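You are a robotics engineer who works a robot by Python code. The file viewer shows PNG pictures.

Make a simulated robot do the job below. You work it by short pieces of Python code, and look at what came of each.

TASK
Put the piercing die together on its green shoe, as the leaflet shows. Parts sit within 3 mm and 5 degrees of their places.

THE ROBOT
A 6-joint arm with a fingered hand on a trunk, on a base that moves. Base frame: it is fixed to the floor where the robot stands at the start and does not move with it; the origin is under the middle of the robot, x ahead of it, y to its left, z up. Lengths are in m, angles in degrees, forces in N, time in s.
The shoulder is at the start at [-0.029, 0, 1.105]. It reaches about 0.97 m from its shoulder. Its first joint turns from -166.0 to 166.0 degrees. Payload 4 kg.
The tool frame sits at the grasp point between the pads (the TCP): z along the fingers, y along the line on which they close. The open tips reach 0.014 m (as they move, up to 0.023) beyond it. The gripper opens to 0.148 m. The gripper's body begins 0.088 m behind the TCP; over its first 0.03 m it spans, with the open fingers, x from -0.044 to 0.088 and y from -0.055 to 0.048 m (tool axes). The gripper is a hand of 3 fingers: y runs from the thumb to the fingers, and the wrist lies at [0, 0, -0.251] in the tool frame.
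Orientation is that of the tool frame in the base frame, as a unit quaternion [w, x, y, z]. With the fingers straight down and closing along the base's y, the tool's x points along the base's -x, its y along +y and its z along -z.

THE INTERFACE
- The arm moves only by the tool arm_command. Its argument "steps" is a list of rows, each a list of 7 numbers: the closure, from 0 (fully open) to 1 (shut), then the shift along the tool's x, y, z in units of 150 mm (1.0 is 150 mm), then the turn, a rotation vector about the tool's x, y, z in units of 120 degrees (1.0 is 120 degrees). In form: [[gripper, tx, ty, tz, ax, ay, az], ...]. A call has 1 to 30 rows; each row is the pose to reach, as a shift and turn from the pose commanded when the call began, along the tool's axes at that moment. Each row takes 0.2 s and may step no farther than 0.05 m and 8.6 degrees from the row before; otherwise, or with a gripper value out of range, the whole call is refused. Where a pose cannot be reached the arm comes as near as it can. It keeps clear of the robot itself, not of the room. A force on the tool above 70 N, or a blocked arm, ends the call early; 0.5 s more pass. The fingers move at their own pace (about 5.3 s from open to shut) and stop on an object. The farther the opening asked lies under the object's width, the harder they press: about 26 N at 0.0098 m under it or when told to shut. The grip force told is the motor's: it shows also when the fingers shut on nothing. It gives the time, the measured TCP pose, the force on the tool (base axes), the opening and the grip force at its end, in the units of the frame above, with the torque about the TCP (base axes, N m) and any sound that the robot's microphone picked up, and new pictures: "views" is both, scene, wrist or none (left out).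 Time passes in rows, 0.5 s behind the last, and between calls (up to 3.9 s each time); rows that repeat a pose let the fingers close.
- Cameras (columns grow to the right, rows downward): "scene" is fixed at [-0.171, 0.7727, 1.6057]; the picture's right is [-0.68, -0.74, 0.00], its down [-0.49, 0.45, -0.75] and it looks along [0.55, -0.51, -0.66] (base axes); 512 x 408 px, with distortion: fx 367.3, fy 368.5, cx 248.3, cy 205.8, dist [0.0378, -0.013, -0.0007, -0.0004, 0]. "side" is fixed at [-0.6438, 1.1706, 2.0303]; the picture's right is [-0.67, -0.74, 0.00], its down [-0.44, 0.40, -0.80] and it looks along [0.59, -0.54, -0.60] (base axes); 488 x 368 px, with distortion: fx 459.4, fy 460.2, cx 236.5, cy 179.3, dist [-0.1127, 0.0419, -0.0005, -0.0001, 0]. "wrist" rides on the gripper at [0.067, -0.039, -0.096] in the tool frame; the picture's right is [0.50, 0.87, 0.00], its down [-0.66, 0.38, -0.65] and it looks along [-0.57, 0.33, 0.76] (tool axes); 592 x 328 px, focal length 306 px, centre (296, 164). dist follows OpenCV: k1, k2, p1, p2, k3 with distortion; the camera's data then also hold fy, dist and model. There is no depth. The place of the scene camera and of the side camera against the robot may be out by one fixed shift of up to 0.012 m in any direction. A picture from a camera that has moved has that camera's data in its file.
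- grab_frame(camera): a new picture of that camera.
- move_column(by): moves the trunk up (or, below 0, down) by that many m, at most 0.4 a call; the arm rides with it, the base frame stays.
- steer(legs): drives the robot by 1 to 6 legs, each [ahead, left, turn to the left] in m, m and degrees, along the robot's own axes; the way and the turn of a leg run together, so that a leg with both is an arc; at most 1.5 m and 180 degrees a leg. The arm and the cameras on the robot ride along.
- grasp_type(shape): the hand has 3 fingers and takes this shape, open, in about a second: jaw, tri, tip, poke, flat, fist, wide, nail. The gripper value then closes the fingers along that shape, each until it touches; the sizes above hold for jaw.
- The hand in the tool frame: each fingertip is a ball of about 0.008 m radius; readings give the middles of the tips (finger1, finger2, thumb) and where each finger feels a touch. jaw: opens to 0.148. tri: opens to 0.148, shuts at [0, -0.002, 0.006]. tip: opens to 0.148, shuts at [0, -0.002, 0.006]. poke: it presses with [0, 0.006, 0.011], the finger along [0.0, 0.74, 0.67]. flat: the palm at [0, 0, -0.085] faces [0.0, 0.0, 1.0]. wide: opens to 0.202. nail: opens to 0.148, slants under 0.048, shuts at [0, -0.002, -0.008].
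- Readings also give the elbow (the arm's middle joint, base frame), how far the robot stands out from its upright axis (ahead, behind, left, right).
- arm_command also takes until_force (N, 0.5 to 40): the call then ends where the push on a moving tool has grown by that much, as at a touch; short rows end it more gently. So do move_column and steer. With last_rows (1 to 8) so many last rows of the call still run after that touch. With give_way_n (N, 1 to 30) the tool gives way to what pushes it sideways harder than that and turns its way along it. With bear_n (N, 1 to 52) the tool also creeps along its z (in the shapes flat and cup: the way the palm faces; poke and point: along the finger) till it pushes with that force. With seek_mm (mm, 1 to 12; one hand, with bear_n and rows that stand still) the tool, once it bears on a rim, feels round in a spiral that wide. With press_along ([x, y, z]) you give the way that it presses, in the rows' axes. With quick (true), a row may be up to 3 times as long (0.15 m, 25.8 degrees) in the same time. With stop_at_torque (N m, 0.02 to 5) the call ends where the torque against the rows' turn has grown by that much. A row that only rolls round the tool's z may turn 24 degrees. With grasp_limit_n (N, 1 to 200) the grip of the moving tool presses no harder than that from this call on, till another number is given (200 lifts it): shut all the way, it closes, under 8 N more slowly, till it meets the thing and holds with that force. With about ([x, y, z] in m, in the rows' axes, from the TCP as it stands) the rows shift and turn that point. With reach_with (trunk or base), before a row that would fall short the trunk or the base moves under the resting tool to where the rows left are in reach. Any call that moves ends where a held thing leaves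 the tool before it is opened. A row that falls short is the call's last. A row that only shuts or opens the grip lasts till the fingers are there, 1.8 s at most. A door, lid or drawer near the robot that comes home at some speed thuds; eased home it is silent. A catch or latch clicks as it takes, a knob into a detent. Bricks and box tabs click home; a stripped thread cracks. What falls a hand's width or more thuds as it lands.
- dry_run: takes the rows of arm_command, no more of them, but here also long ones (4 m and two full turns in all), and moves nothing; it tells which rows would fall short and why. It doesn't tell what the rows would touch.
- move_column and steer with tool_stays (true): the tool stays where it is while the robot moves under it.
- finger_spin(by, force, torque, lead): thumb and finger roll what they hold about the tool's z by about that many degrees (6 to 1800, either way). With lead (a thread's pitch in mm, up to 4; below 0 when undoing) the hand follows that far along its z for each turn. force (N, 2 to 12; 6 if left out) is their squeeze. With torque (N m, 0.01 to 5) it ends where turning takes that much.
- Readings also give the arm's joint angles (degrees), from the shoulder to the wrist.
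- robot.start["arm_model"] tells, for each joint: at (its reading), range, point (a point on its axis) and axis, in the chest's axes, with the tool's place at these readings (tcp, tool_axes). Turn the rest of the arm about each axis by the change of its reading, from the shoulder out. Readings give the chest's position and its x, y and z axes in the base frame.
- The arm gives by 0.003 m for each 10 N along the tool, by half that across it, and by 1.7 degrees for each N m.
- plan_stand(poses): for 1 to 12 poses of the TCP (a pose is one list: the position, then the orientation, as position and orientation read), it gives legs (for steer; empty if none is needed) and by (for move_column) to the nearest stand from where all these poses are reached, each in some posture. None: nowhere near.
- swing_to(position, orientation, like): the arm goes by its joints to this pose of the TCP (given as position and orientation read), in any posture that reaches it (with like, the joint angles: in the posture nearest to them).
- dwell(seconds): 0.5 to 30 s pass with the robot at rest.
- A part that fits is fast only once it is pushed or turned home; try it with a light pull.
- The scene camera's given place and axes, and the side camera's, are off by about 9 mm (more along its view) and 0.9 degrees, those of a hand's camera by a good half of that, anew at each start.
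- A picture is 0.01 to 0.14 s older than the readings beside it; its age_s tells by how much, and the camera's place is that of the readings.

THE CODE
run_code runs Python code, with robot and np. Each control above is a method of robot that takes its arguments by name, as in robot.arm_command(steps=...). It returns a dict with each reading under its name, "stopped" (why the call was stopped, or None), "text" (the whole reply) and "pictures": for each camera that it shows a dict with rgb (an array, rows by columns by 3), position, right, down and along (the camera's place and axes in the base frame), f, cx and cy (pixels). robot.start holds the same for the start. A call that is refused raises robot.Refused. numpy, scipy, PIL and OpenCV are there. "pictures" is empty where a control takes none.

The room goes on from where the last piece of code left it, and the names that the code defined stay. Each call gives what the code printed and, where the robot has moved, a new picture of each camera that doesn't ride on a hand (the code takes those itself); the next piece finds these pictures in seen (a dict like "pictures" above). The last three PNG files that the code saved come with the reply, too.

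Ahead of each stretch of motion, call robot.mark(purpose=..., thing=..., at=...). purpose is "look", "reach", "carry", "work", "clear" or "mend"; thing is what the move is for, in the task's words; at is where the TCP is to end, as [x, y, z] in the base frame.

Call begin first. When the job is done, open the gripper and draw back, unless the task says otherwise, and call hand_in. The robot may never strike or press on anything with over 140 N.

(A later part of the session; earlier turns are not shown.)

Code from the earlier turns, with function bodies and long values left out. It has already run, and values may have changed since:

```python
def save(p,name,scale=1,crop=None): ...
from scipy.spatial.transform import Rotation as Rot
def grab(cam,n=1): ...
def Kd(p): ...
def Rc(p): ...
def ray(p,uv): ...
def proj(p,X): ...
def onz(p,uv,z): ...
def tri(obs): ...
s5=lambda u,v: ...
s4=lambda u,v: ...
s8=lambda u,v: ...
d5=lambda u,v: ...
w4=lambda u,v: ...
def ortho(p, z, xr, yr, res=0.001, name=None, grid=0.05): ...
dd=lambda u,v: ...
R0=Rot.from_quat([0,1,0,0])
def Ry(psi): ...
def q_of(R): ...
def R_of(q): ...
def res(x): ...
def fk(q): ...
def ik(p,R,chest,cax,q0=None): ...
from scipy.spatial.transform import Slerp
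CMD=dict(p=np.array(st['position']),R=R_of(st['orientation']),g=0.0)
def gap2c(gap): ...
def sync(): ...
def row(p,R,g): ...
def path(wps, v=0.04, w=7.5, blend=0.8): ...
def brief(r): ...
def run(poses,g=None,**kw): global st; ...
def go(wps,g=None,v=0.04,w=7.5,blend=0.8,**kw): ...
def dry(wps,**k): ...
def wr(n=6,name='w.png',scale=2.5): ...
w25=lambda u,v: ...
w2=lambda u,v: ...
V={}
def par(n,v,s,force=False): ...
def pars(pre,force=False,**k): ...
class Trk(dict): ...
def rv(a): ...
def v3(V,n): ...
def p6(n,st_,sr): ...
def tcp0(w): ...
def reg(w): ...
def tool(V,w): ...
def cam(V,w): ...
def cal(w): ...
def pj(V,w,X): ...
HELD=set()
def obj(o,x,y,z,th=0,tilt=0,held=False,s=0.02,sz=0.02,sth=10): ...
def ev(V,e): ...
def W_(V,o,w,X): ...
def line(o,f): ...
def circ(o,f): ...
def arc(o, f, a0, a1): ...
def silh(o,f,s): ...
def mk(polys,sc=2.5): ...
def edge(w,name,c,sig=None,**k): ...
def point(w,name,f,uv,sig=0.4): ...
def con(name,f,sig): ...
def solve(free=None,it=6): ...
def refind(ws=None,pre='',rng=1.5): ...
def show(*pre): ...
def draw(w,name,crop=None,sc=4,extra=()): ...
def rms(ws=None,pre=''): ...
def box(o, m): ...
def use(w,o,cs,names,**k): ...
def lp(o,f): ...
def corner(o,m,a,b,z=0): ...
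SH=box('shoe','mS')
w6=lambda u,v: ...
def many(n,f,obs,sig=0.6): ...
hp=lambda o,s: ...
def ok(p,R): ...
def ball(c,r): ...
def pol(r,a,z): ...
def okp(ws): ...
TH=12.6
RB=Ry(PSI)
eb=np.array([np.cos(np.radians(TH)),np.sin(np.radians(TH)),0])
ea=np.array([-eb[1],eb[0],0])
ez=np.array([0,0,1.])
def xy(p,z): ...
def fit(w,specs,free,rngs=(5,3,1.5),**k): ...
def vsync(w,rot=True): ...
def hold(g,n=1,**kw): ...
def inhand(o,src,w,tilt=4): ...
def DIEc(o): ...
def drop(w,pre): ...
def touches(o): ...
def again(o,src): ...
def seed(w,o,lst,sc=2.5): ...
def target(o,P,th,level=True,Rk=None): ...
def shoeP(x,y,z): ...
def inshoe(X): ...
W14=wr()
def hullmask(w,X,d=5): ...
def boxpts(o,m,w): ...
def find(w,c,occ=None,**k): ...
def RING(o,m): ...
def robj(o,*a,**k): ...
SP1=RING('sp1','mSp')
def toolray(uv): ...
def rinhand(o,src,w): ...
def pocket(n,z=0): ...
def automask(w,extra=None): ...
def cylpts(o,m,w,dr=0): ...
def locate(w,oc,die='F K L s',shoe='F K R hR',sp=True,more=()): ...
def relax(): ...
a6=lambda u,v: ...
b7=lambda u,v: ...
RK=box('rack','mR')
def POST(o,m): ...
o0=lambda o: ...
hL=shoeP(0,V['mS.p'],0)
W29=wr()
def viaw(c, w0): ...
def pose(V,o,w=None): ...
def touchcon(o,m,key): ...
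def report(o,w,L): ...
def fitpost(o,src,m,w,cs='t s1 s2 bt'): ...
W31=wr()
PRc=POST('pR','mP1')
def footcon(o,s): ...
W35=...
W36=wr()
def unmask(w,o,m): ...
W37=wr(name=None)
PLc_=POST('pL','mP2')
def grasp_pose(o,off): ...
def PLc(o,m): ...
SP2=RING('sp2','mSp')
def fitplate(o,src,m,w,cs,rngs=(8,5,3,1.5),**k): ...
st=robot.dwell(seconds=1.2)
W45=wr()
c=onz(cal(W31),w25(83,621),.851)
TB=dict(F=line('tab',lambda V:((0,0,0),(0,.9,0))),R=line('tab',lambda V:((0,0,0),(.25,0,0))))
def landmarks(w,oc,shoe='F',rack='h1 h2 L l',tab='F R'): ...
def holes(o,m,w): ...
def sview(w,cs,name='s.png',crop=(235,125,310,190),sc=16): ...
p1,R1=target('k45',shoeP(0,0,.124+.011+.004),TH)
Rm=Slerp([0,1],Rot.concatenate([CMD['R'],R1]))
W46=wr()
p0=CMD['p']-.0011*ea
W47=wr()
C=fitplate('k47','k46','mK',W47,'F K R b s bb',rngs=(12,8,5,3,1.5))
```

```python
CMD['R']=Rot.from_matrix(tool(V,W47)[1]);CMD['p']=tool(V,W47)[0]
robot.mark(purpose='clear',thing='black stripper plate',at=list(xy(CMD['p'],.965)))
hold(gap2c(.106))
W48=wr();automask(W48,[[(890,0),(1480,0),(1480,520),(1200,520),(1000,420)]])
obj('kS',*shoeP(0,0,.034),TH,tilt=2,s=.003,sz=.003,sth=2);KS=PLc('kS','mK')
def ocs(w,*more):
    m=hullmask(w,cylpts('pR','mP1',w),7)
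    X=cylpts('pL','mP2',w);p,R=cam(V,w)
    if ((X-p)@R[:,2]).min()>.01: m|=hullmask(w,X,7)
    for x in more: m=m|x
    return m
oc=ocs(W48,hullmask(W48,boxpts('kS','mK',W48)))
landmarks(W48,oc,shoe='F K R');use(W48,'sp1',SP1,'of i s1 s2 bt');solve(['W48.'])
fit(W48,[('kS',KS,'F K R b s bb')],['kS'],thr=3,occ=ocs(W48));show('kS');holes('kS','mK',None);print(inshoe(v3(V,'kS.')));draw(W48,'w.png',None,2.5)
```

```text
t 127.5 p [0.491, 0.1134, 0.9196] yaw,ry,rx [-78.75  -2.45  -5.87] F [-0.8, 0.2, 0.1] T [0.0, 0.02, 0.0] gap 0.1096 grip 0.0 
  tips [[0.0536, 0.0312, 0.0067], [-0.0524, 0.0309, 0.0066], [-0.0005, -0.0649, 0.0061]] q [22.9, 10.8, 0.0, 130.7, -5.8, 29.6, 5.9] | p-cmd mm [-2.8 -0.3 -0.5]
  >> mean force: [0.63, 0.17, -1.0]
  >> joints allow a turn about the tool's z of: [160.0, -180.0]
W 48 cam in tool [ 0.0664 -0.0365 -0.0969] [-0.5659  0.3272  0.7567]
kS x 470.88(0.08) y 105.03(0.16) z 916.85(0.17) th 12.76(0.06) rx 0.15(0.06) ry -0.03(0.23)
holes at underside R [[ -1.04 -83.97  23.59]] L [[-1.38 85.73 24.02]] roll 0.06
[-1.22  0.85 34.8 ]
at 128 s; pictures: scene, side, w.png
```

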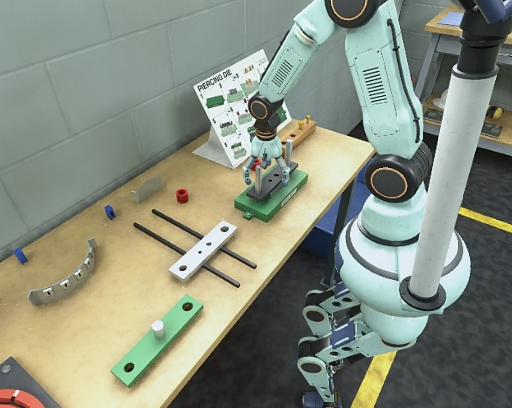

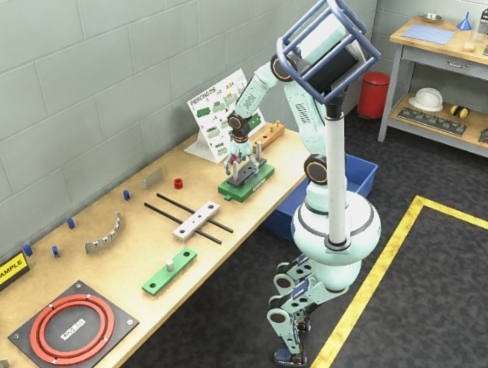

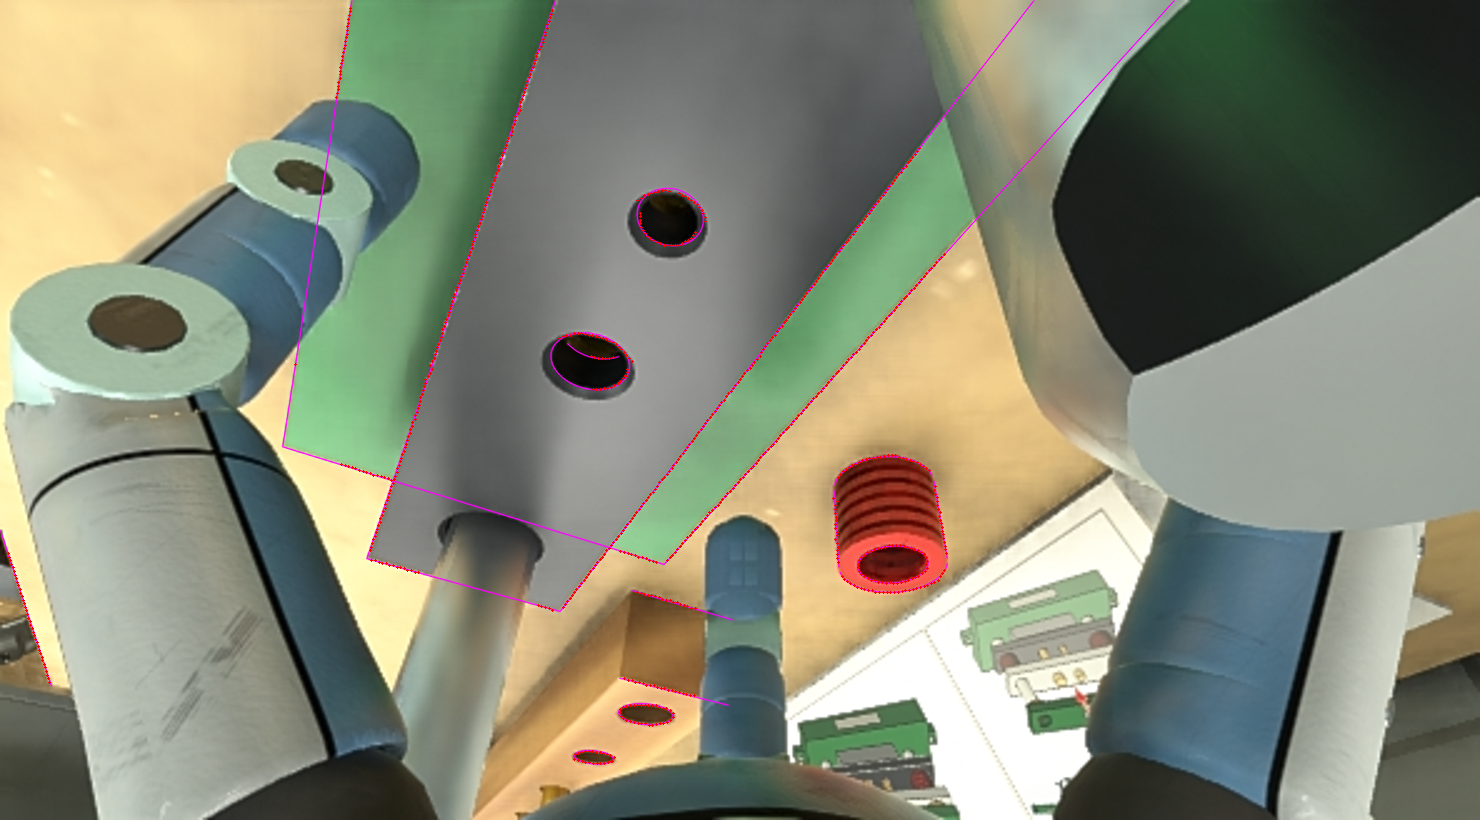

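```python
V['mK.h']=.012;vsync(W48);p0=CMD['p'].copy();ps1=v3(V,'sp1.')
robot.mark(purpose='reach',thing='red spring',at=list(ps1-.004*ez))
wp=[(xy(p0-.002*eb,.975),RB),(xy(shoeP(.105,-.015,0),.97),RB),(xy(ps1+.004*ea,.935),RB),(xy(ps1,.912),RB)];print(okp(wp))
ps=path(wp,v=.025,blend=.6);run(ps,[CMD['g']]*2+[gap2c(.056)]*(len(ps)-2))
W49=wr();automask(W49)
for r in (5,2): use(W49,'sp1',SP1,'of i s1 s2 bt',rng=r);use(W49,'rack',RK,'h1 h2 L l',rng=r);solve(['W49.'])
rms([W49]);show('W49');draw(W49,'w.png',None,2.5)
```

```text
vsync mm [-1.  -1.1 -0.8] deg [ 0.05 -0.01  0.04]
every row is in reach
t 130.3 p [0.6119, 0.0503, 0.9106] yaw,ry,rx [-77.34  -0.07   0.09] F [0.3, 0.0, 0.3] T [-0.02, -0.01, 0.02] gap 0.0567 grip 0.0 
  tips [[0.0313, 0.0185, 0.0049], [-0.0307, 0.0177, 0.0064], [0.0012, -0.0363, 0.0063]] q [36.7, 25.6, 0.0, 107.2, 8.1, 40.5, -20.4] | p-cmd mm [-0.3  1.  -1.4]
  >> joints allow a turn about the tool's z of: [190.0, -150.0]
W 49 cam in tool [ 0.0663 -0.0372 -0.0948] [-0.5663  0.3273  0.7564]
W49 sp1:of -0.25/0.31; W49 sp1:i -0.24/0.30; W49 sp1:s1 -0.06/0.71; W49 sp1:s2 0.05/0.70; W49 sp1:bt -0.07/0.22; W49 rack:h1 -0.15/0.36; W49 rack:L 0.02/0.13; W49 rack:l 0.12/0.14
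W49 tx 0.44(0.09) rx -0.07(0.05) ty 0.12(0.07) ry -0.03(0.07) tz 0.16(0.15) rz -0.16(0.05)
at 130 s; pictures: scene, side, w.png
```

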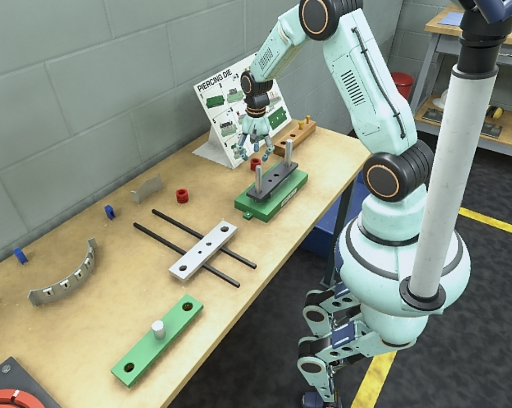

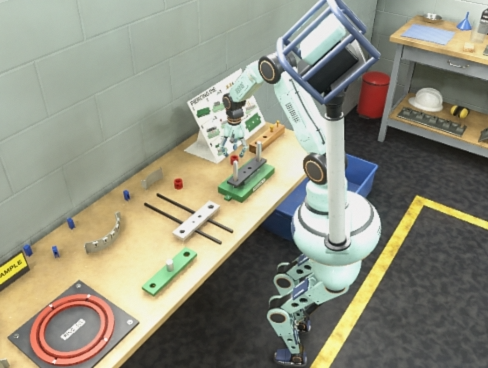

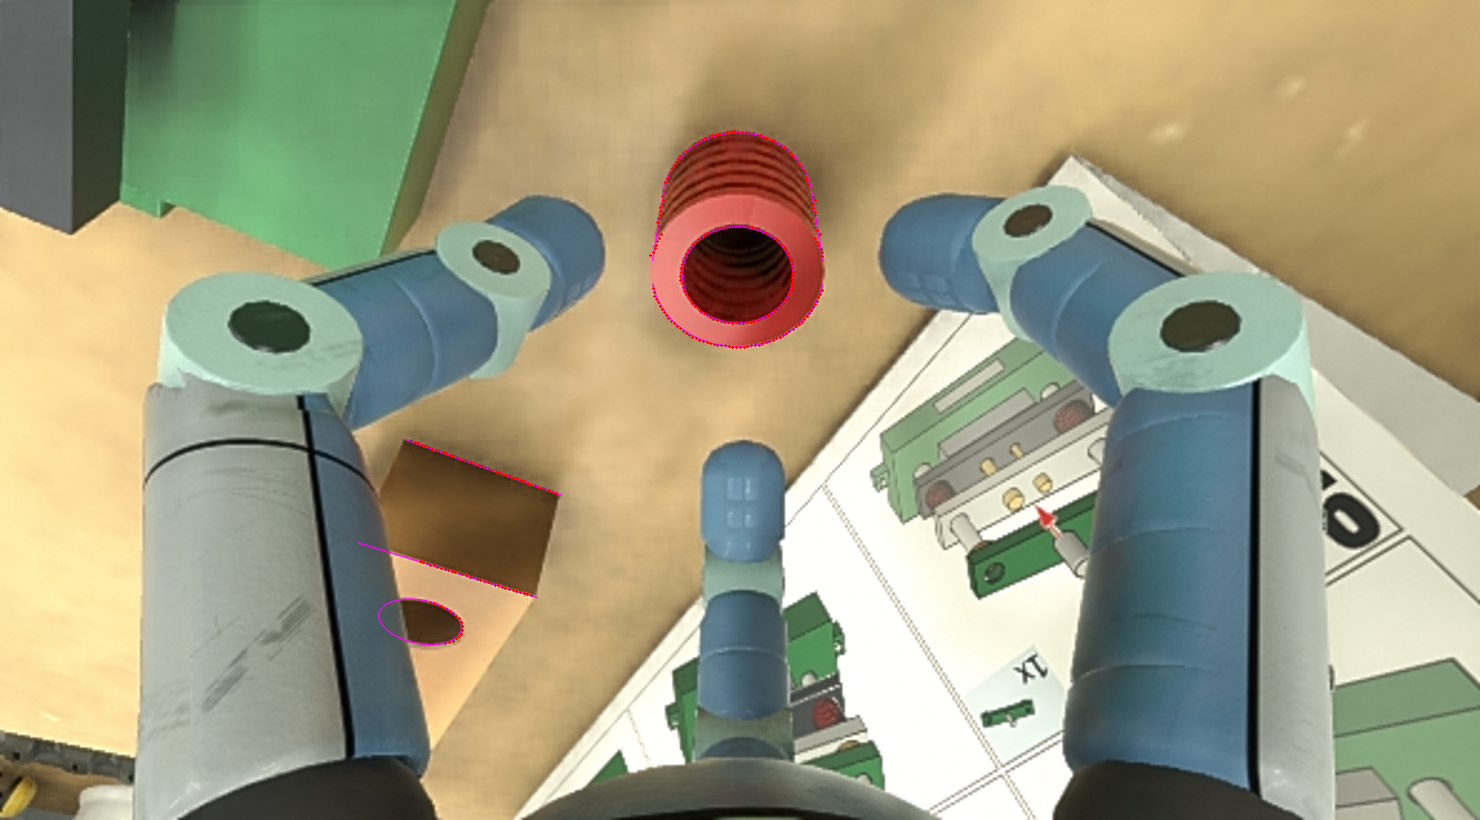

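```python
vsync(W49,False);go([(ps1-.006*ez,RB)],g=gap2c(.05),v=.014,blend=.6)
hold(1.0,grasp_limit_n=10)
W50=wr(name=None);automask(W50)
def fitring(o,src,m,w,cs='of i bt',rngs=(6,3,1.5)):
    if src in HELD: again(o,src)
    else: rinhand(o,src,w)
    C=RING(o,m);fit(w,[(o,C,cs)],[o],rngs=rngs);show(o);touches(o);return C
fitring('s50','sp1','mSp',W50)
if .026<st['finger_gap']<.036:
    p0=CMD['p'].copy();tR=v3(V,'pR.');p1,_=target('s50',tR+ez*(.032+.04),0,Rk=RB)
    robot.mark(purpose='carry',thing='red spring',at=list(shoeP(0,-.085,.06)))
    wp=[(xy(p0,.93),RB),(xy(p0+.12*(p1-p0),1.04),RB),(xy(p0+.6*(p1-p0),1.088),RB),(p1,RB)];print(okp(wp));go(wp,v=.032,blend=.6)
    W51=wr();automask(W51);fitring('s51','s50','mSp',W51)
    oc=hullmask(W51,cylpts('s51','mSp',W51));o2=ocs(W51,oc,hullmask(W51,boxpts('kS','mK',W51)))
    landmarks(W51,o2,shoe='F K R');rms([W51]);draw(W51,'w.png',None,2.5,[PRc['t'],PRc['u1'],PRc['u2'],KS['R'],KS['F'],KS['K']])
```

```text
vsync mm [ 0.9  1.1 -1.7] deg [-0.01 -0.06 -0.03]
t 131.6 p [0.6111, 0.0486, 0.8761] yaw,ry,rx [-77.34  -0.16   0.02] F [0.3, 0.4, -0.2] T [-0.03, 0.0, 0.01] gap 0.0495 grip 0.1 
  tips [[0.0279, 0.0156, 0.0059], [-0.0284, 0.016, 0.0063], [0.0004, -0.0321, 0.0065]] q [36.5, 29.0, 0.0, 108.0, 8.8, 36.1, -21.0] | p-cmd mm [-1.1 -0.7 -0.5]
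  >> joints allow a turn about the tool's z of: [190.0, -150.0]
t 132.9 p [0.6111, 0.0485, 0.8759] yaw,ry,rx [-77.34  -0.16   0.02] F [-0.4, -0.2, 0.8] T [-0.02, -0.01, 0.0] gap 0.0307 grip 10.2 
  tips [[0.0203, 0.012, 0.0062], [-0.0206, 0.0114, 0.0063], [-0.0002, -0.0232, 0.0063]] q [36.5, 29.0, 0.0, 108.0, 8.8, 36.1, -21.0] | p-cmd mm [-1.1 -0.8 -0.7]
  >> mean force: [0.0, 0.13, 0.13]
  >> touch: [[0.0143, 0.0079, 0.0061], [-0.0142, 0.0079, 0.0049], [-0.0007, -0.0182, 0.0074]]
  >> joints allow a turn about the tool's z of: [190.0, -150.0]
W 50 cam in tool [ 0.0673 -0.0362 -0.0967] [-0.5652  0.3283  0.7568]
s50 x -0.86(0.10) y 0.45(0.15) z 6.33(0.19) rx -0.32(0.24) ry -0.69(0.25)
touch in part frame mm [[8.6, 13.9, -12.5], [8.6, -14.6, -11.4], [-17.5, -1.1, -13.5]]
every row is in reach
t 135.6 p [0.4895, 0.0198, 1.0743] yaw,ry,rx [-77.34  -0.32   0.04] F [-0.4, -0.4, -0.7] T [0.02, -0.01, -0.01] gap 0.0311 grip 10.3 
  tips [[0.0203, 0.012, 0.0062], [-0.0206, 0.0114, 0.0063], [-0.0002, -0.0232, 0.0063]] q [44.8, -4.2, 0.0, 120.3, 7.3, 57.8, -26.2] | p-cmd mm [-0.7 -0.6  2.7]
  >> touch: [[0.0146, 0.0082, 0.0064], [-0.0153, 0.0079, 0.0055], [-0.0005, -0.018, 0.0063]]
  >> joints allow a turn about the tool's z of: [190.0, -140.0]
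W 51 cam in tool [ 0.0672 -0.037  -0.0958] [-0.564   0.3278  0.7579]
s51 x -0.63(0.10) y 0.49(0.15) z 6.42(0.20) rx -0.61(0.25) ry -0.48(0.24)
touch in part frame mm [[8.7, 14.2, -12.7], [8.4, -15.7, -12.2], [-17.5, -0.9, -12.6]]
W51 s51:of -0.00/0.17; W51 s51:i -0.02/0.25; W51 s51:bt 0.01/0.19; W51 shoe:F 0.14/0.33; W51 shoe:K -0.14/0.15; W51 shoe:R 0.01/0.30; W51 tab:F -0.02/0.31; W51 tab:R 0.00/0.14
at 136 s; pictures: scene, side, w.png
```

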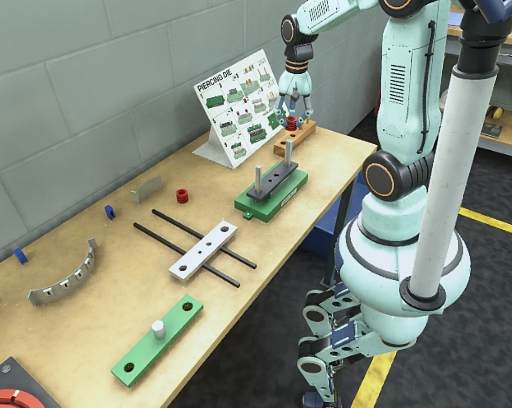

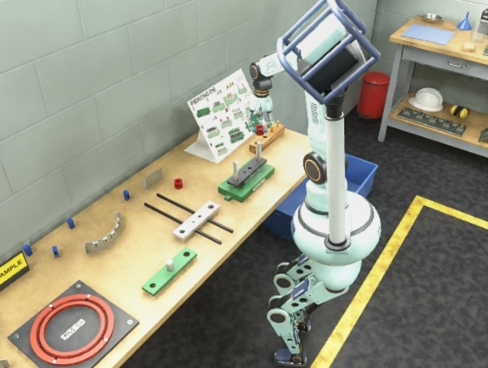

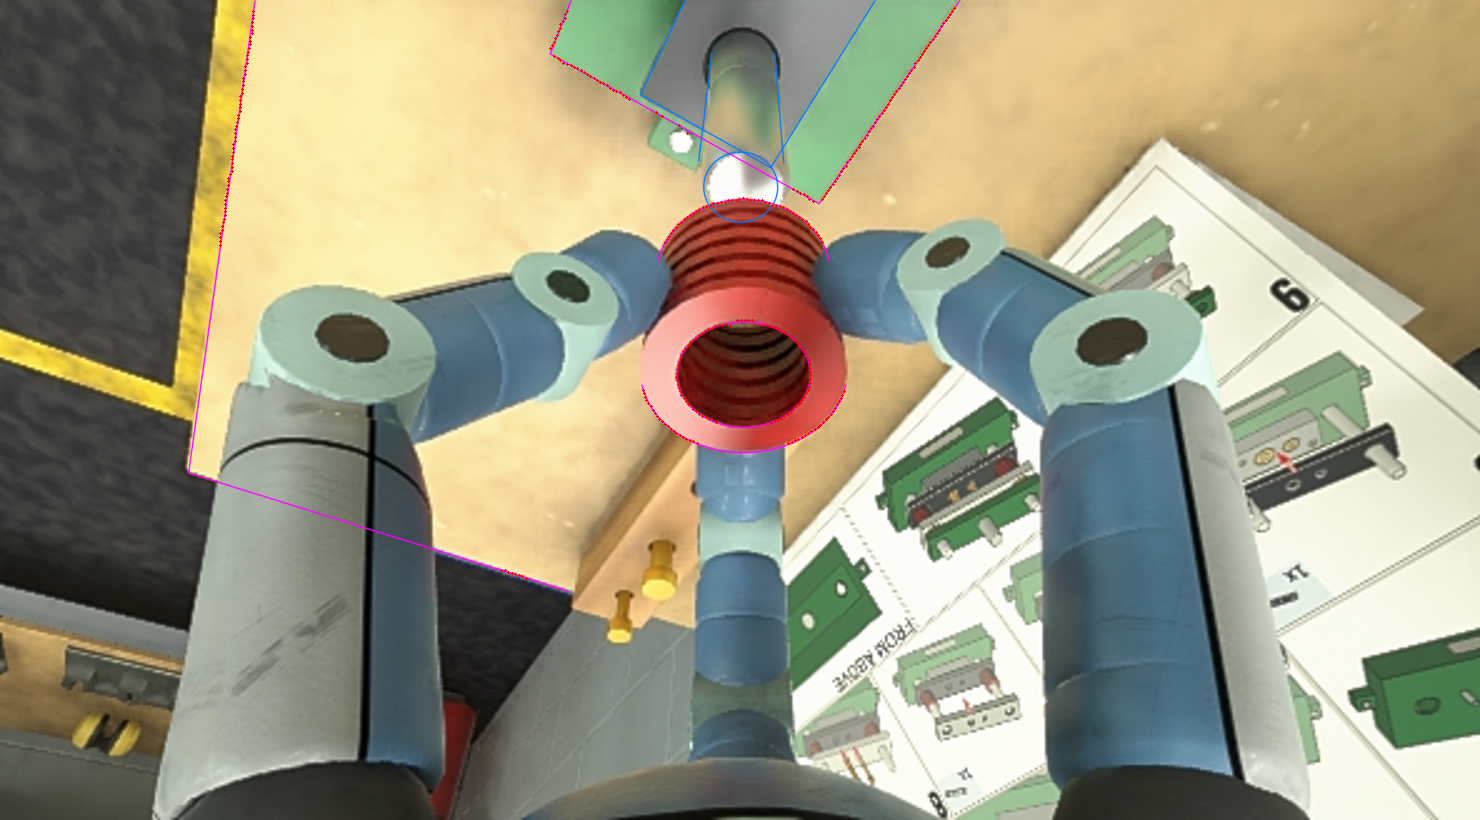

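```python
def repost(o,old,m,w,s,occ):
    robj(o,*v3(V,old+'.'),tilt=1,s=.004,sz=.0002);footcon(o,s);C=POST(o,m);C['v1']=silh(o,lambda V:(0,0,-.012,-.05,V[m+'.r']),1);C['v2']=silh(o,lambda V:(0,0,-.012,-.05,V[m+'.r']),-1)
    for r in (4,2,1.5): use(w,o,C,'t v1 v2',rng=r,occ=occ);solve([o+'.'])
    print(o,'tip',inshoe(v3(V,o+'.')));return C
use(W51,'kS',KS,'F K R',occ=ocs(W51,oc));solve(['W51.'])
repost('pR2','pR','mP1',W51,-1,oc);tR=v3(V,'pR2.');report('s51',W51,.032)
vsync(W51,False);foot=W_(V,'s51',W51,np.array([0,0,-.032]))[0]
go([(CMD['p']+tR+.003*ez-foot,None)],v=.014,blend=.6)
W52=wr();automask(W52);fitring('s52','s51','mSp',W52)
oc=hullmask(W52,cylpts('s52','mSp',W52));landmarks(W52,ocs(W52,oc,hullmask(W52,boxpts('kS','mK',W52))),shoe='F K R');use(W52,'kS',KS,'F K R',occ=ocs(W52,oc));solve(['W52.']);report('s52',W52,.032)
```

```text
pR2 tip [ -0.48 -84.44 123.93]
foot [[ -1.27 -85.07 165.79]] top [[ -1.69 -84.67 197.79]]
vsync mm [-0.3  0.8  1.8] deg [-0.04 -0.29  0.2 ]
t 137.0 p [0.4908, 0.0211, 1.0335] yaw,ry,rx [-77.34  -0.16   0.02] F [-0.5, -0.5, -1.1] T [0.0, -0.02, 0.02] gap 0.0311 grip 10.3 
  tips [[0.02, 0.0108, 0.0061], [-0.019, 0.0107, 0.0054], [-0.0002, -0.0232, 0.0063]] q [43.9, -0.8, 0.0, 123.9, 7.8, 50.8, -26.3] | p-cmd mm [ 0.3 -0.8 -1.1]
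  >> touch: [[0.0162, 0.0085, 0.0057], [-0.0156, 0.008, 0.0059], [0.001, -0.0183, 0.006]]
  >> joints allow a turn about the tool's z of: [190.0, -140.0]
W 52 cam in tool [ 0.0688 -0.0384 -0.0954] [-0.5655  0.3272  0.757 ]
s52 x -0.92(0.10) y 0.76(0.16) z 6.67(0.20) rx -0.63(0.25) ry -0.55(0.25)
touch in part frame mm [[9.3, 15.6, -12.3], [8.8, -16.2, -12.8], [-17.5, 0.4, -12.5]]
foot [[ -0.76 -84.53 124.88]] top [[ -1.19 -84.13 156.88]]
at 137 s; pictures: scene, side, w.png
```

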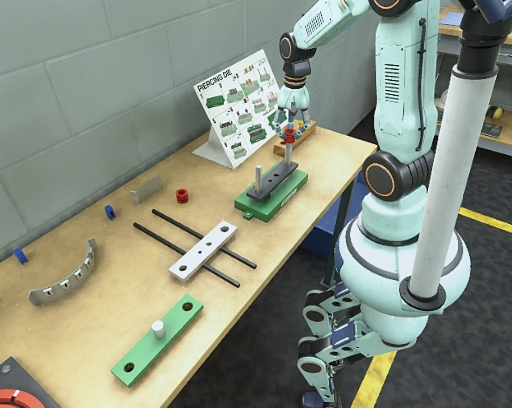

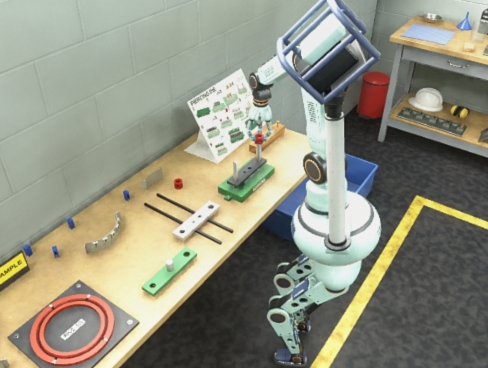

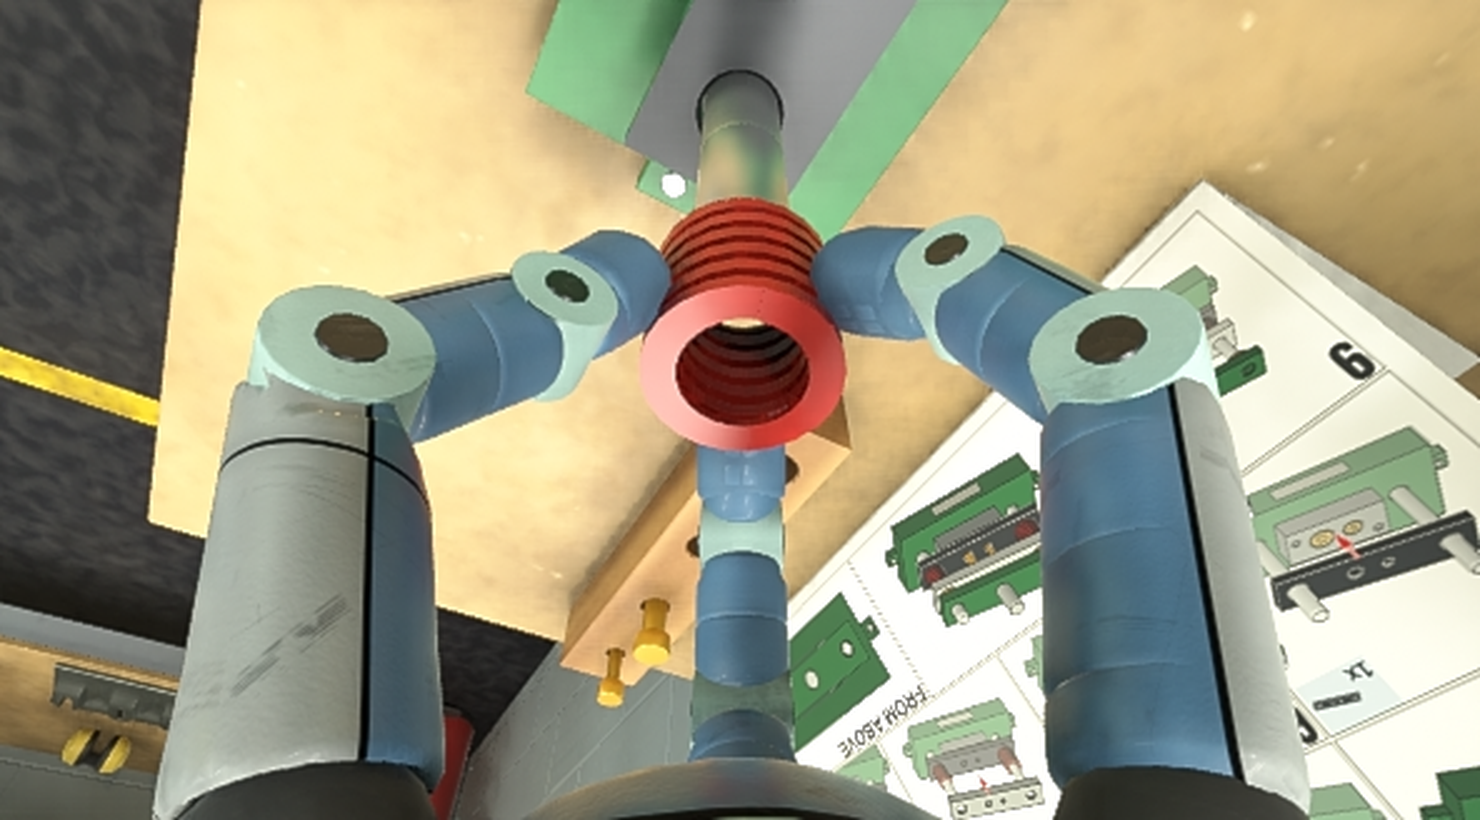

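```python
vsync(W52,False);p0=CMD['p'].copy()
go([(p0+.0004*eb-.0005*ea-.094*ez,None)],v=.005,blend=.4,until_force=6)
W53=wr(name='wa.png');automask(W53);print('seat z',V['kS.z']+.032-.0067)
if st['position'][2]<V['kS.z']+.032-.0067+.003:
    robot.mark(purpose='clear',thing='red spring',at=list(xy(CMD['p'],1.04)))
    hold(gap2c(.054))
    W54=wr(name='wa.png');automask(W54)
    robj('sR',*shoeP(0,-.085,.0668),tilt=1,s=.003,sz=.003);SR=RING('sR','mSp')
    oc=hullmask(W54,cylpts('sR','mSp',W54));landmarks(W54,ocs(W54,oc,hullmask(W54,boxpts('kS','mK',W54))),shoe='F K R');use(W54,'kS',KS,'F K b',occ=ocs(W54,oc),thr=3);solve(['W54.'])
    fit(W54,[('sR',SR,'on bt')],['sR']);report('sR',None,.032)
    vsync(W54,False);CMD['R']=RB;p0=CMD['p'].copy();ps2=v3(V,'sp2.')
    robot.mark(purpose='reach',thing='second red spring',at=list(ps2-.006*ez))
    wp=[(xy(p0,1.05),RB),(xy(p0+.3*(ps2-p0)+.02*eb,1.045),RB),(xy(ps2+.03*(p0-ps2),.945),RB),(xy(ps2,.912),RB)];print(okp(wp))
    ps=path(wp,v=.034,blend=.55);print([np.round((a-p0)*1e3,1) for a,b in ps[:5]]);run(ps)
    W55=wr();automask(W55)
    for r in (5,2): use(W55,'sp2',SP2,'of i s1 s2 bt',rng=r);solve(['W55.'])
    rms([W55]);show('W55');draw(W55,'w.png',None,2.5)
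```

```text
vsync mm [ 0.1 -0.3 -2.3] deg [-0.03 -0.22  0.12]
t 141.9 p [0.4909, 0.0215, 0.9426] yaw,ry,rx [-77.34  -0.16   0.02] F [0.2, -0.3, 1.2] T [0.04, 0.02, 0.02] gap 0.0322 grip 9.8 
  tips [[0.02, 0.0108, 0.0061], [-0.0199, 0.0113, 0.0063], [0.0002, -0.0227, 0.0052]] q [42.5, 9.2, 0.0, 129.6, 10.3, 35.2, -28.3] | p-cmd mm [-0.2  0.3  4.3]
  >> touch: [[0.0162, 0.0088, 0.0054], [-0.0156, 0.0072, 0.006], [0.0006, -0.0183, 0.005]]
  >> joints allow a turn about the tool's z of: [200.0, -140.0]
  >> stopped in row 20: the force on the tool changed by as much as was asked; the commanded pose now lies on the row's line, as far along as the tool got
  stopped: stopped in row 20: the force on the tool changed by as much as was asked; the commanded pose now lies on the row's line, as far along as the tool got
W 53 cam in tool [ 0.0646 -0.0365 -0.0951] [-0.5657  0.3291  0.7561]
seat z 0.9421478443730923
t 143.0 p [0.4908, 0.0215, 0.9422] yaw,ry,rx [-77.34  -0.16   0.02] F [0.5, -0.1, -0.3] T [0.03, 0.0, -0.02] gap 0.0552 grip 0.0 
  tips [[0.031, 0.0167, 0.0064], [-0.0312, 0.0171, 0.0058], [-0.0003, -0.0348, 0.0045]] q [42.5, 9.2, 0.0, 129.6, 10.3, 35.1, -28.3] | p-cmd mm [-0.1  0.  -0.4]
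  >> mean force: [-0.15, 0.18, 0.64]
  >> joints allow a turn about the tool's z of: [200.0, -140.0]
W 54 cam in tool [ 0.0646 -0.0364 -0.0951] [-0.5658  0.329   0.756 ]
foot [[  0.54 -86.86  32.63]] top [[  0.06 -85.31  64.59]]
vsync mm [ 0.9 -1.1 -0.8] deg [0.03 0.04 0.14]
every row is in reach
[array([-0. ,  0. , 12.8]), array([-0. ,  0. , 42.2]), array([ 0. ,  0. , 74.6]), array([  3.4,   5.2, 100.5]), array([ 17. ,  26.1, 106.8])]
t 146.8 p [0.6399, 0.3375, 0.9101] yaw,ry,rx [-77.34  -0.07   0.09] F [-0.4, -0.5, -0.6] T [0.0, 0.01, 0.04] gap 0.0552 grip 0.0 
  tips [[0.031, 0.0167, 0.0064], [-0.0312, 0.0171, 0.0058], [-0.0003, -0.0348, 0.0045]] q [6.5, 35.8, 0.0, 84.0, 1.1, 51.6, 15.1] | p-cmd mm [-1.1  1.1 -1.9]
  >> joints allow a turn about the tool's z of: [150.0, -180.0]
W 55 cam in tool [ 0.0662 -0.0385 -0.0963] [-0.5683  0.3285  0.7543]
W55 sp2:of -0.03/0.15; W55 sp2:i -0.14/0.20; W55 sp2:s1 -0.01/0.65; W55 sp2:s2 -0.03/0.79; W55 sp2:bt -0.00/0.36
W55 tx 0.27(0.11) rx -0.00(0.08) ty -0.81(0.11) ry 0.02(0.08) tz -0.46(0.21) rz -0.00(0.08)
at 147 s; pictures: scene, side, wa.png, w.png
```

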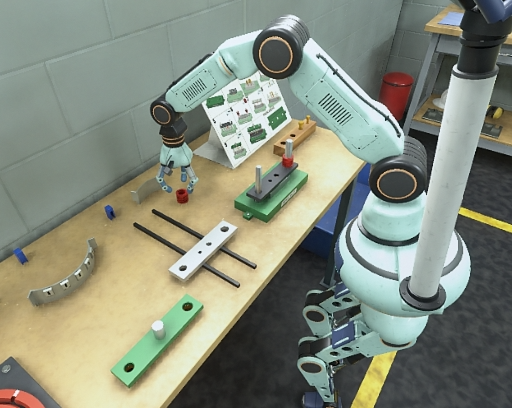

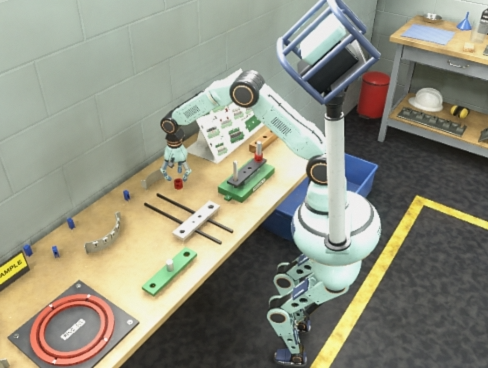

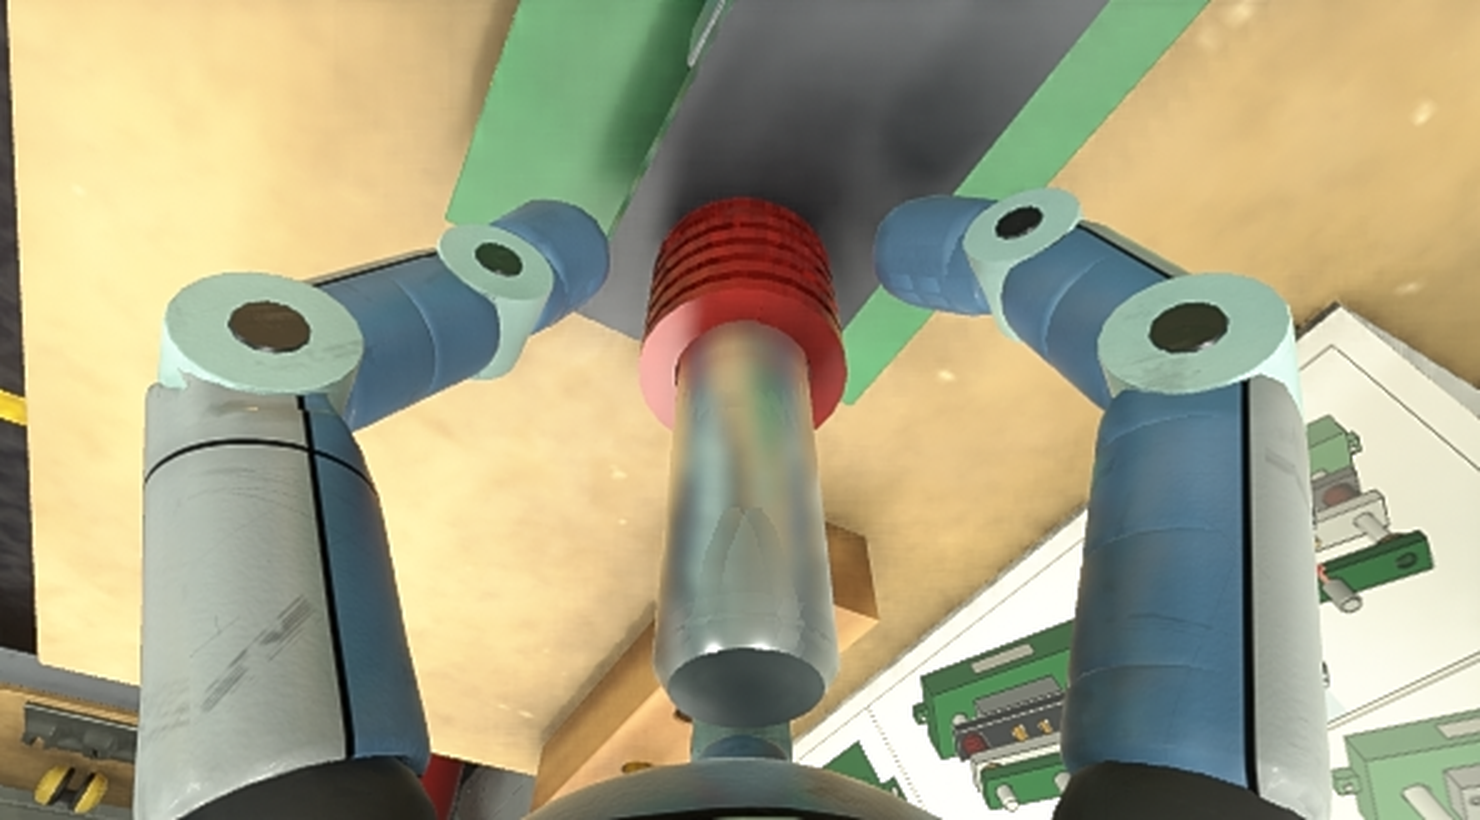

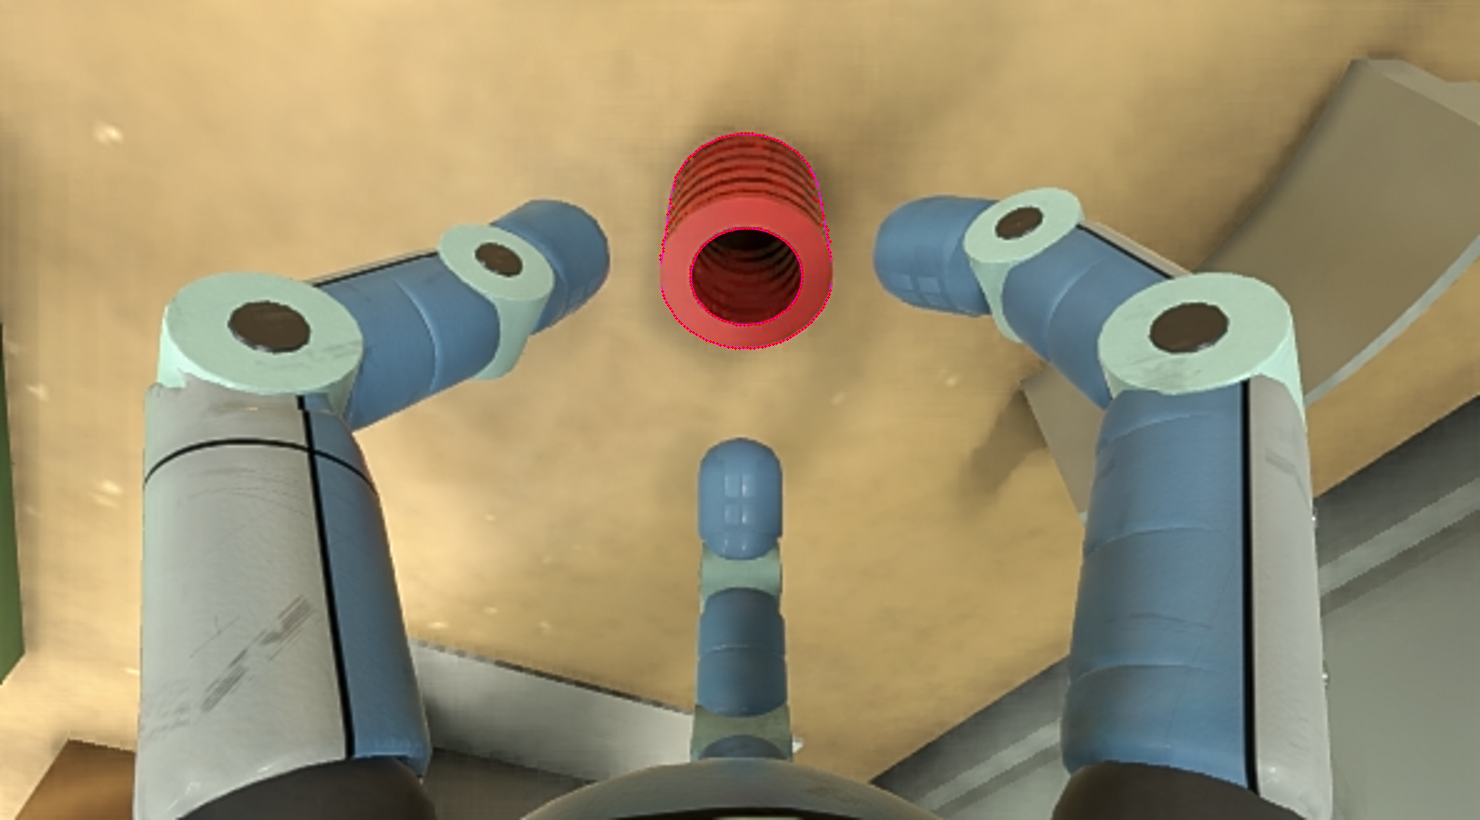

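```python
vsync(W55,False);go([(ps2-.006*ez,RB)],g=gap2c(.05),v=.014,blend=.6)
hold(1.0,grasp_limit_n=10)
W56=wr(name=None);automask(W56);fitring('s56','sp2','mSp',W56)
if .026<st['finger_gap']<.036:
    p0=CMD['p'].copy();tL=hL+.124*ez;p1,_=target('s56',tL+ez*(.032+.008),0,Rk=RB)
    robot.mark(purpose='carry',thing='second red spring',at=list(shoeP(0,.085,.06)))
    wp=[(xy(p0,.93),RB),(xy(p0+.45*(p1-p0),1.055),RB),(xy(p0+.92*(p1-p0),1.066),RB),(p1,RB)];print(okp(wp));go(wp,v=.032,blend=.6)
    W57=wr();automask(W57);fitring('s57','s56','mSp',W57)
    oc=hullmask(W57,cylpts('s57','mSp',W57))|hullmask(W57,cylpts('sR','mSp',W57));o2=ocs(W57,oc,hullmask(W57,boxpts('kS','mK',W57)))
    landmarks(W57,o2,shoe='F K L');use(W57,'kS',KS,'F K L',occ=ocs(W57,oc));solve(['W57.']);rms([W57]);report('s57',W57,.032);draw(W57,'w.png',None,2.5,[PLc_['u1'],PLc_['u2']])
```

```text
vsync mm [-0.6 -0.  -2. ] deg [ 0.01 -0.09  0.1 ]
t 148.1 p [0.6407, 0.3375, 0.8781] yaw,ry,rx [-77.34  -0.07   0.09] F [0.2, 0.3, 0.0] T [-0.03, 0.02, 0.0] gap 0.0503 grip 0.0 
  tips [[0.028, 0.0155, 0.0049], [-0.0287, 0.0169, 0.0066], [0.0, -0.0328, 0.0058]] q [6.5, 38.8, 0.0, 84.4, 1.3, 48.1, 15.0] | p-cmd mm [-0.3  1.1  1.5]
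  >> joints allow a turn about the tool's z of: [150.0, -180.0]
t 149.6 p [0.6406, 0.3375, 0.8779] yaw,ry,rx [-77.34  -0.07   0.09] F [-0.5, 0.5, 0.5] T [0.02, -0.03, 0.02] gap 0.0311 grip 7.4 
  tips [[0.0207, 0.0122, 0.0052], [-0.0197, 0.0126, 0.0049], [-0.0006, -0.0224, 0.006]] q [6.5, 38.8, 0.0, 84.4, 1.2, 48.1, 15.0] | p-cmd mm [-0.4  1.1  1.3]
  >> mean force: [-0.08, -0.26, 0.02]
  >> touch: [[0.0162, 0.0084, 0.0049], [-0.0149, 0.0095, 0.006], [-0.0009, -0.0163, 0.0053]]
  >> joints allow a turn about the tool's z of: [150.0, -180.0]
W 56 cam in tool [ 0.0666 -0.038  -0.0957] [-0.5664  0.3303  0.7551]
s56 x -0.00(0.10) y 0.91(0.15) z 5.15(0.20) rx -0.17(0.25) ry -0.17(0.25)
touch in part frame mm [[8.4, 15.3, -10.0], [9.5, -15.8, -11.2], [-16.3, -1.8, -10.4]]
every row is in reach
t 152.5 p [0.4514, 0.1866, 1.0428] yaw,ry,rx [-77.34  -0.3    0.2 ] F [0.4, 0.4, 0.2] T [-0.02, -0.04, -0.01] gap 0.0311 grip 9.8 
  tips [[0.02, 0.0126, 0.0046], [-0.0197, 0.0126, 0.0049], [-0.0004, -0.0218, 0.0046]] q [14.6, -6.0, 0.0, 125.6, 2.8, 51.8, 6.0] | p-cmd mm [-2.5  0.2  1.9]
  >> touch: [[0.0155, 0.009, 0.0048], [-0.0148, 0.0089, 0.0055], [-0.0012, -0.017, 0.0056]]
  >> joints allow a turn about the tool's z of: [160.0, -170.0]
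W 57 cam in tool [ 0.0669 -0.0357 -0.0964] [-0.5655  0.3274  0.757 ]
s57 x -0.06(0.11) y 0.59(0.17) z 5.35(0.21) rx 0.16(0.27) ry -0.26(0.26)
touch in part frame mm [[9.0, 14.9, -10.2], [8.9, -15.4, -10.8], [-17.0, -1.8, -10.9]]
W57 s57:of 0.00/0.29; W57 s57:i 0.01/0.33; W57 s57:bt -0.00/0.32; W57 shoe:F -0.44/0.53; W57 shoe:K 0.03/0.44; W57 shoe:L 0.13/0.15; W57 rack:h1 0.11/0.18; W57 rack:h2 -0.15/0.41; W57 rack:L 0.32/0.36; W57 rack:l 0.17/0.21; W57 tab:F 1.20/1.20; W57 kS:F -0.16/0.39; W57 kS:K 0.05/0.10; W57 kS:L -0.49/1.18
foot [[ -0.98  86.31 133.85]] top [[ -1.52  86.25 165.84]]
at 153 s; pictures: scene, side, w.png
```

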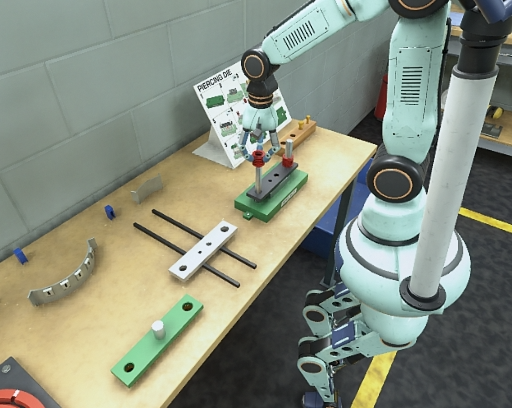

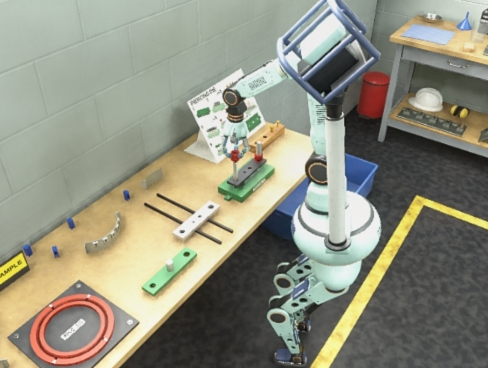

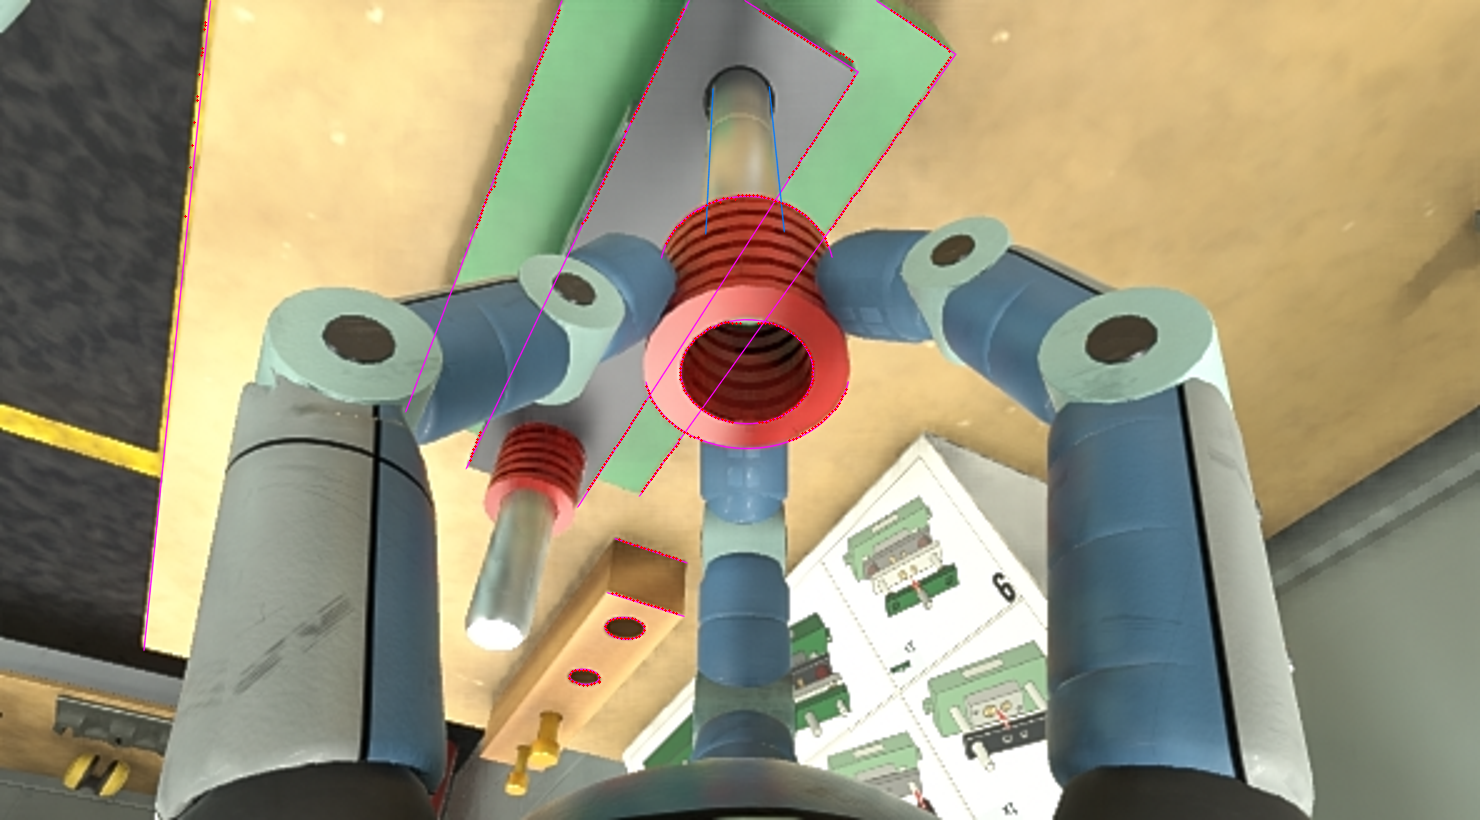

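```python
drop(W57,'tab:');drop(W57,'kS:');use(W57,'shoe',SH,'F K L R',rng=2,occ=o2);solve(['W57.']);rms([W57]);report('s57',W57,.032)
obj('kS2',*v3(V,'kS.'),TH,s=.003,sz=.0003,sth=2);KS2=PLc('kS2','mK');fit(W57,[('kS2',KS2,'F K L R')],['kS2'],rngs=(3,1.5),occ=ocs(W57,oc));holes('kS2','mK',None)
vsync(W57,False);foot=W_(V,'s57',W57,np.array([0,0,-.032]))[0];p0=CMD['p']+xy(hL-foot,0);zs=V['kS.z']+.032-V['s57.z']
go([(p0-.005*ez,None),(xy(p0,zs-.003),None)],v=.005,blend=.4,until_force=5)
W58=wr();automask(W58);print('seat z',zs)
oc=hullmask(W58,cylpts('s57','mSp',W58))|hullmask(W58,cylpts('sR','mSp',W58));landmarks(W58,ocs(W58,oc,hullmask(W58,boxpts('kS','mK',W58))),shoe='F K L');report('s57',W58,.032);rms([W58])
```

```text
W57 s57:of 0.00/0.29; W57 s57:i 0.01/0.33; W57 s57:bt -0.00/0.32; W57 rack:h1 0.04/0.16; W57 rack:h2 -0.15/0.38; W57 rack:L 0.17/0.21; W57 rack:l 0.09/0.16; W57 shoe:F 0.05/0.29; W57 shoe:K -0.07/0.40; W57 shoe:L -0.06/0.13; W57 shoe:R 0.17/0.19
foot [[ -0.46  85.98 135.56]] top [[ -0.8   85.83 167.55]]
holes at underside R [[ -1.02 -84.75  22.48]] L [[-0.97 84.94 22.48]] roll 0.0
vsync mm [-0.8  1.3  3.4] deg [ 0.14 -0.27  0.03]
t 157.5 p [0.4528, 0.1858, 0.9443] yaw,ry,rx [-77.34  -0.25  -0.05] F [-0.6, 0.7, -0.2] T [0.02, -0.03, -0.01] gap 0.0321 grip 10.3 
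  tips [[0.02, 0.0126, 0.0046], [-0.0197, 0.0126, 0.0049], [-0.0004, -0.0218, 0.0046]] q [14.3, 5.3, 0.0, 132.4, 3.7, 33.9, 5.0] | p-cmd mm [-0.8 -0.7  3.8]
  >> touch: [[0.0146, 0.0091, 0.0047], [-0.0148, 0.0089, 0.0067], [-0.0012, -0.0175, 0.0045]]
  >> joints allow a turn about the tool's z of: [160.0, -170.0]
  >> stopped in row 22: the force on the tool changed by as much as was asked; the commanded pose now lies on the row's line, as far along as the tool got
  stopped: stopped in row 22: the force on the tool changed by as much as was asked; the commanded pose now lies on the row's line, as far along as the tool got
W 58 cam in tool [ 0.0655 -0.0375 -0.0949] [-0.5638  0.3262  0.7588]
seat z 0.9434997349921633
foot [[-0.41 83.63 35.12]] top [[-0.64 83.53 67.12]]
W58 shoe:F 0.13/0.29; W58 shoe:K -0.15/0.32; W58 shoe:L 0.00/0.26; W58 rack:L 0.05/0.67; W58 rack:l 0.12/0.16; W58 tab:F -0.02/0.60; W58 tab:R -0.07/0.15
at 158 s; pictures: scene, side, w.png
```

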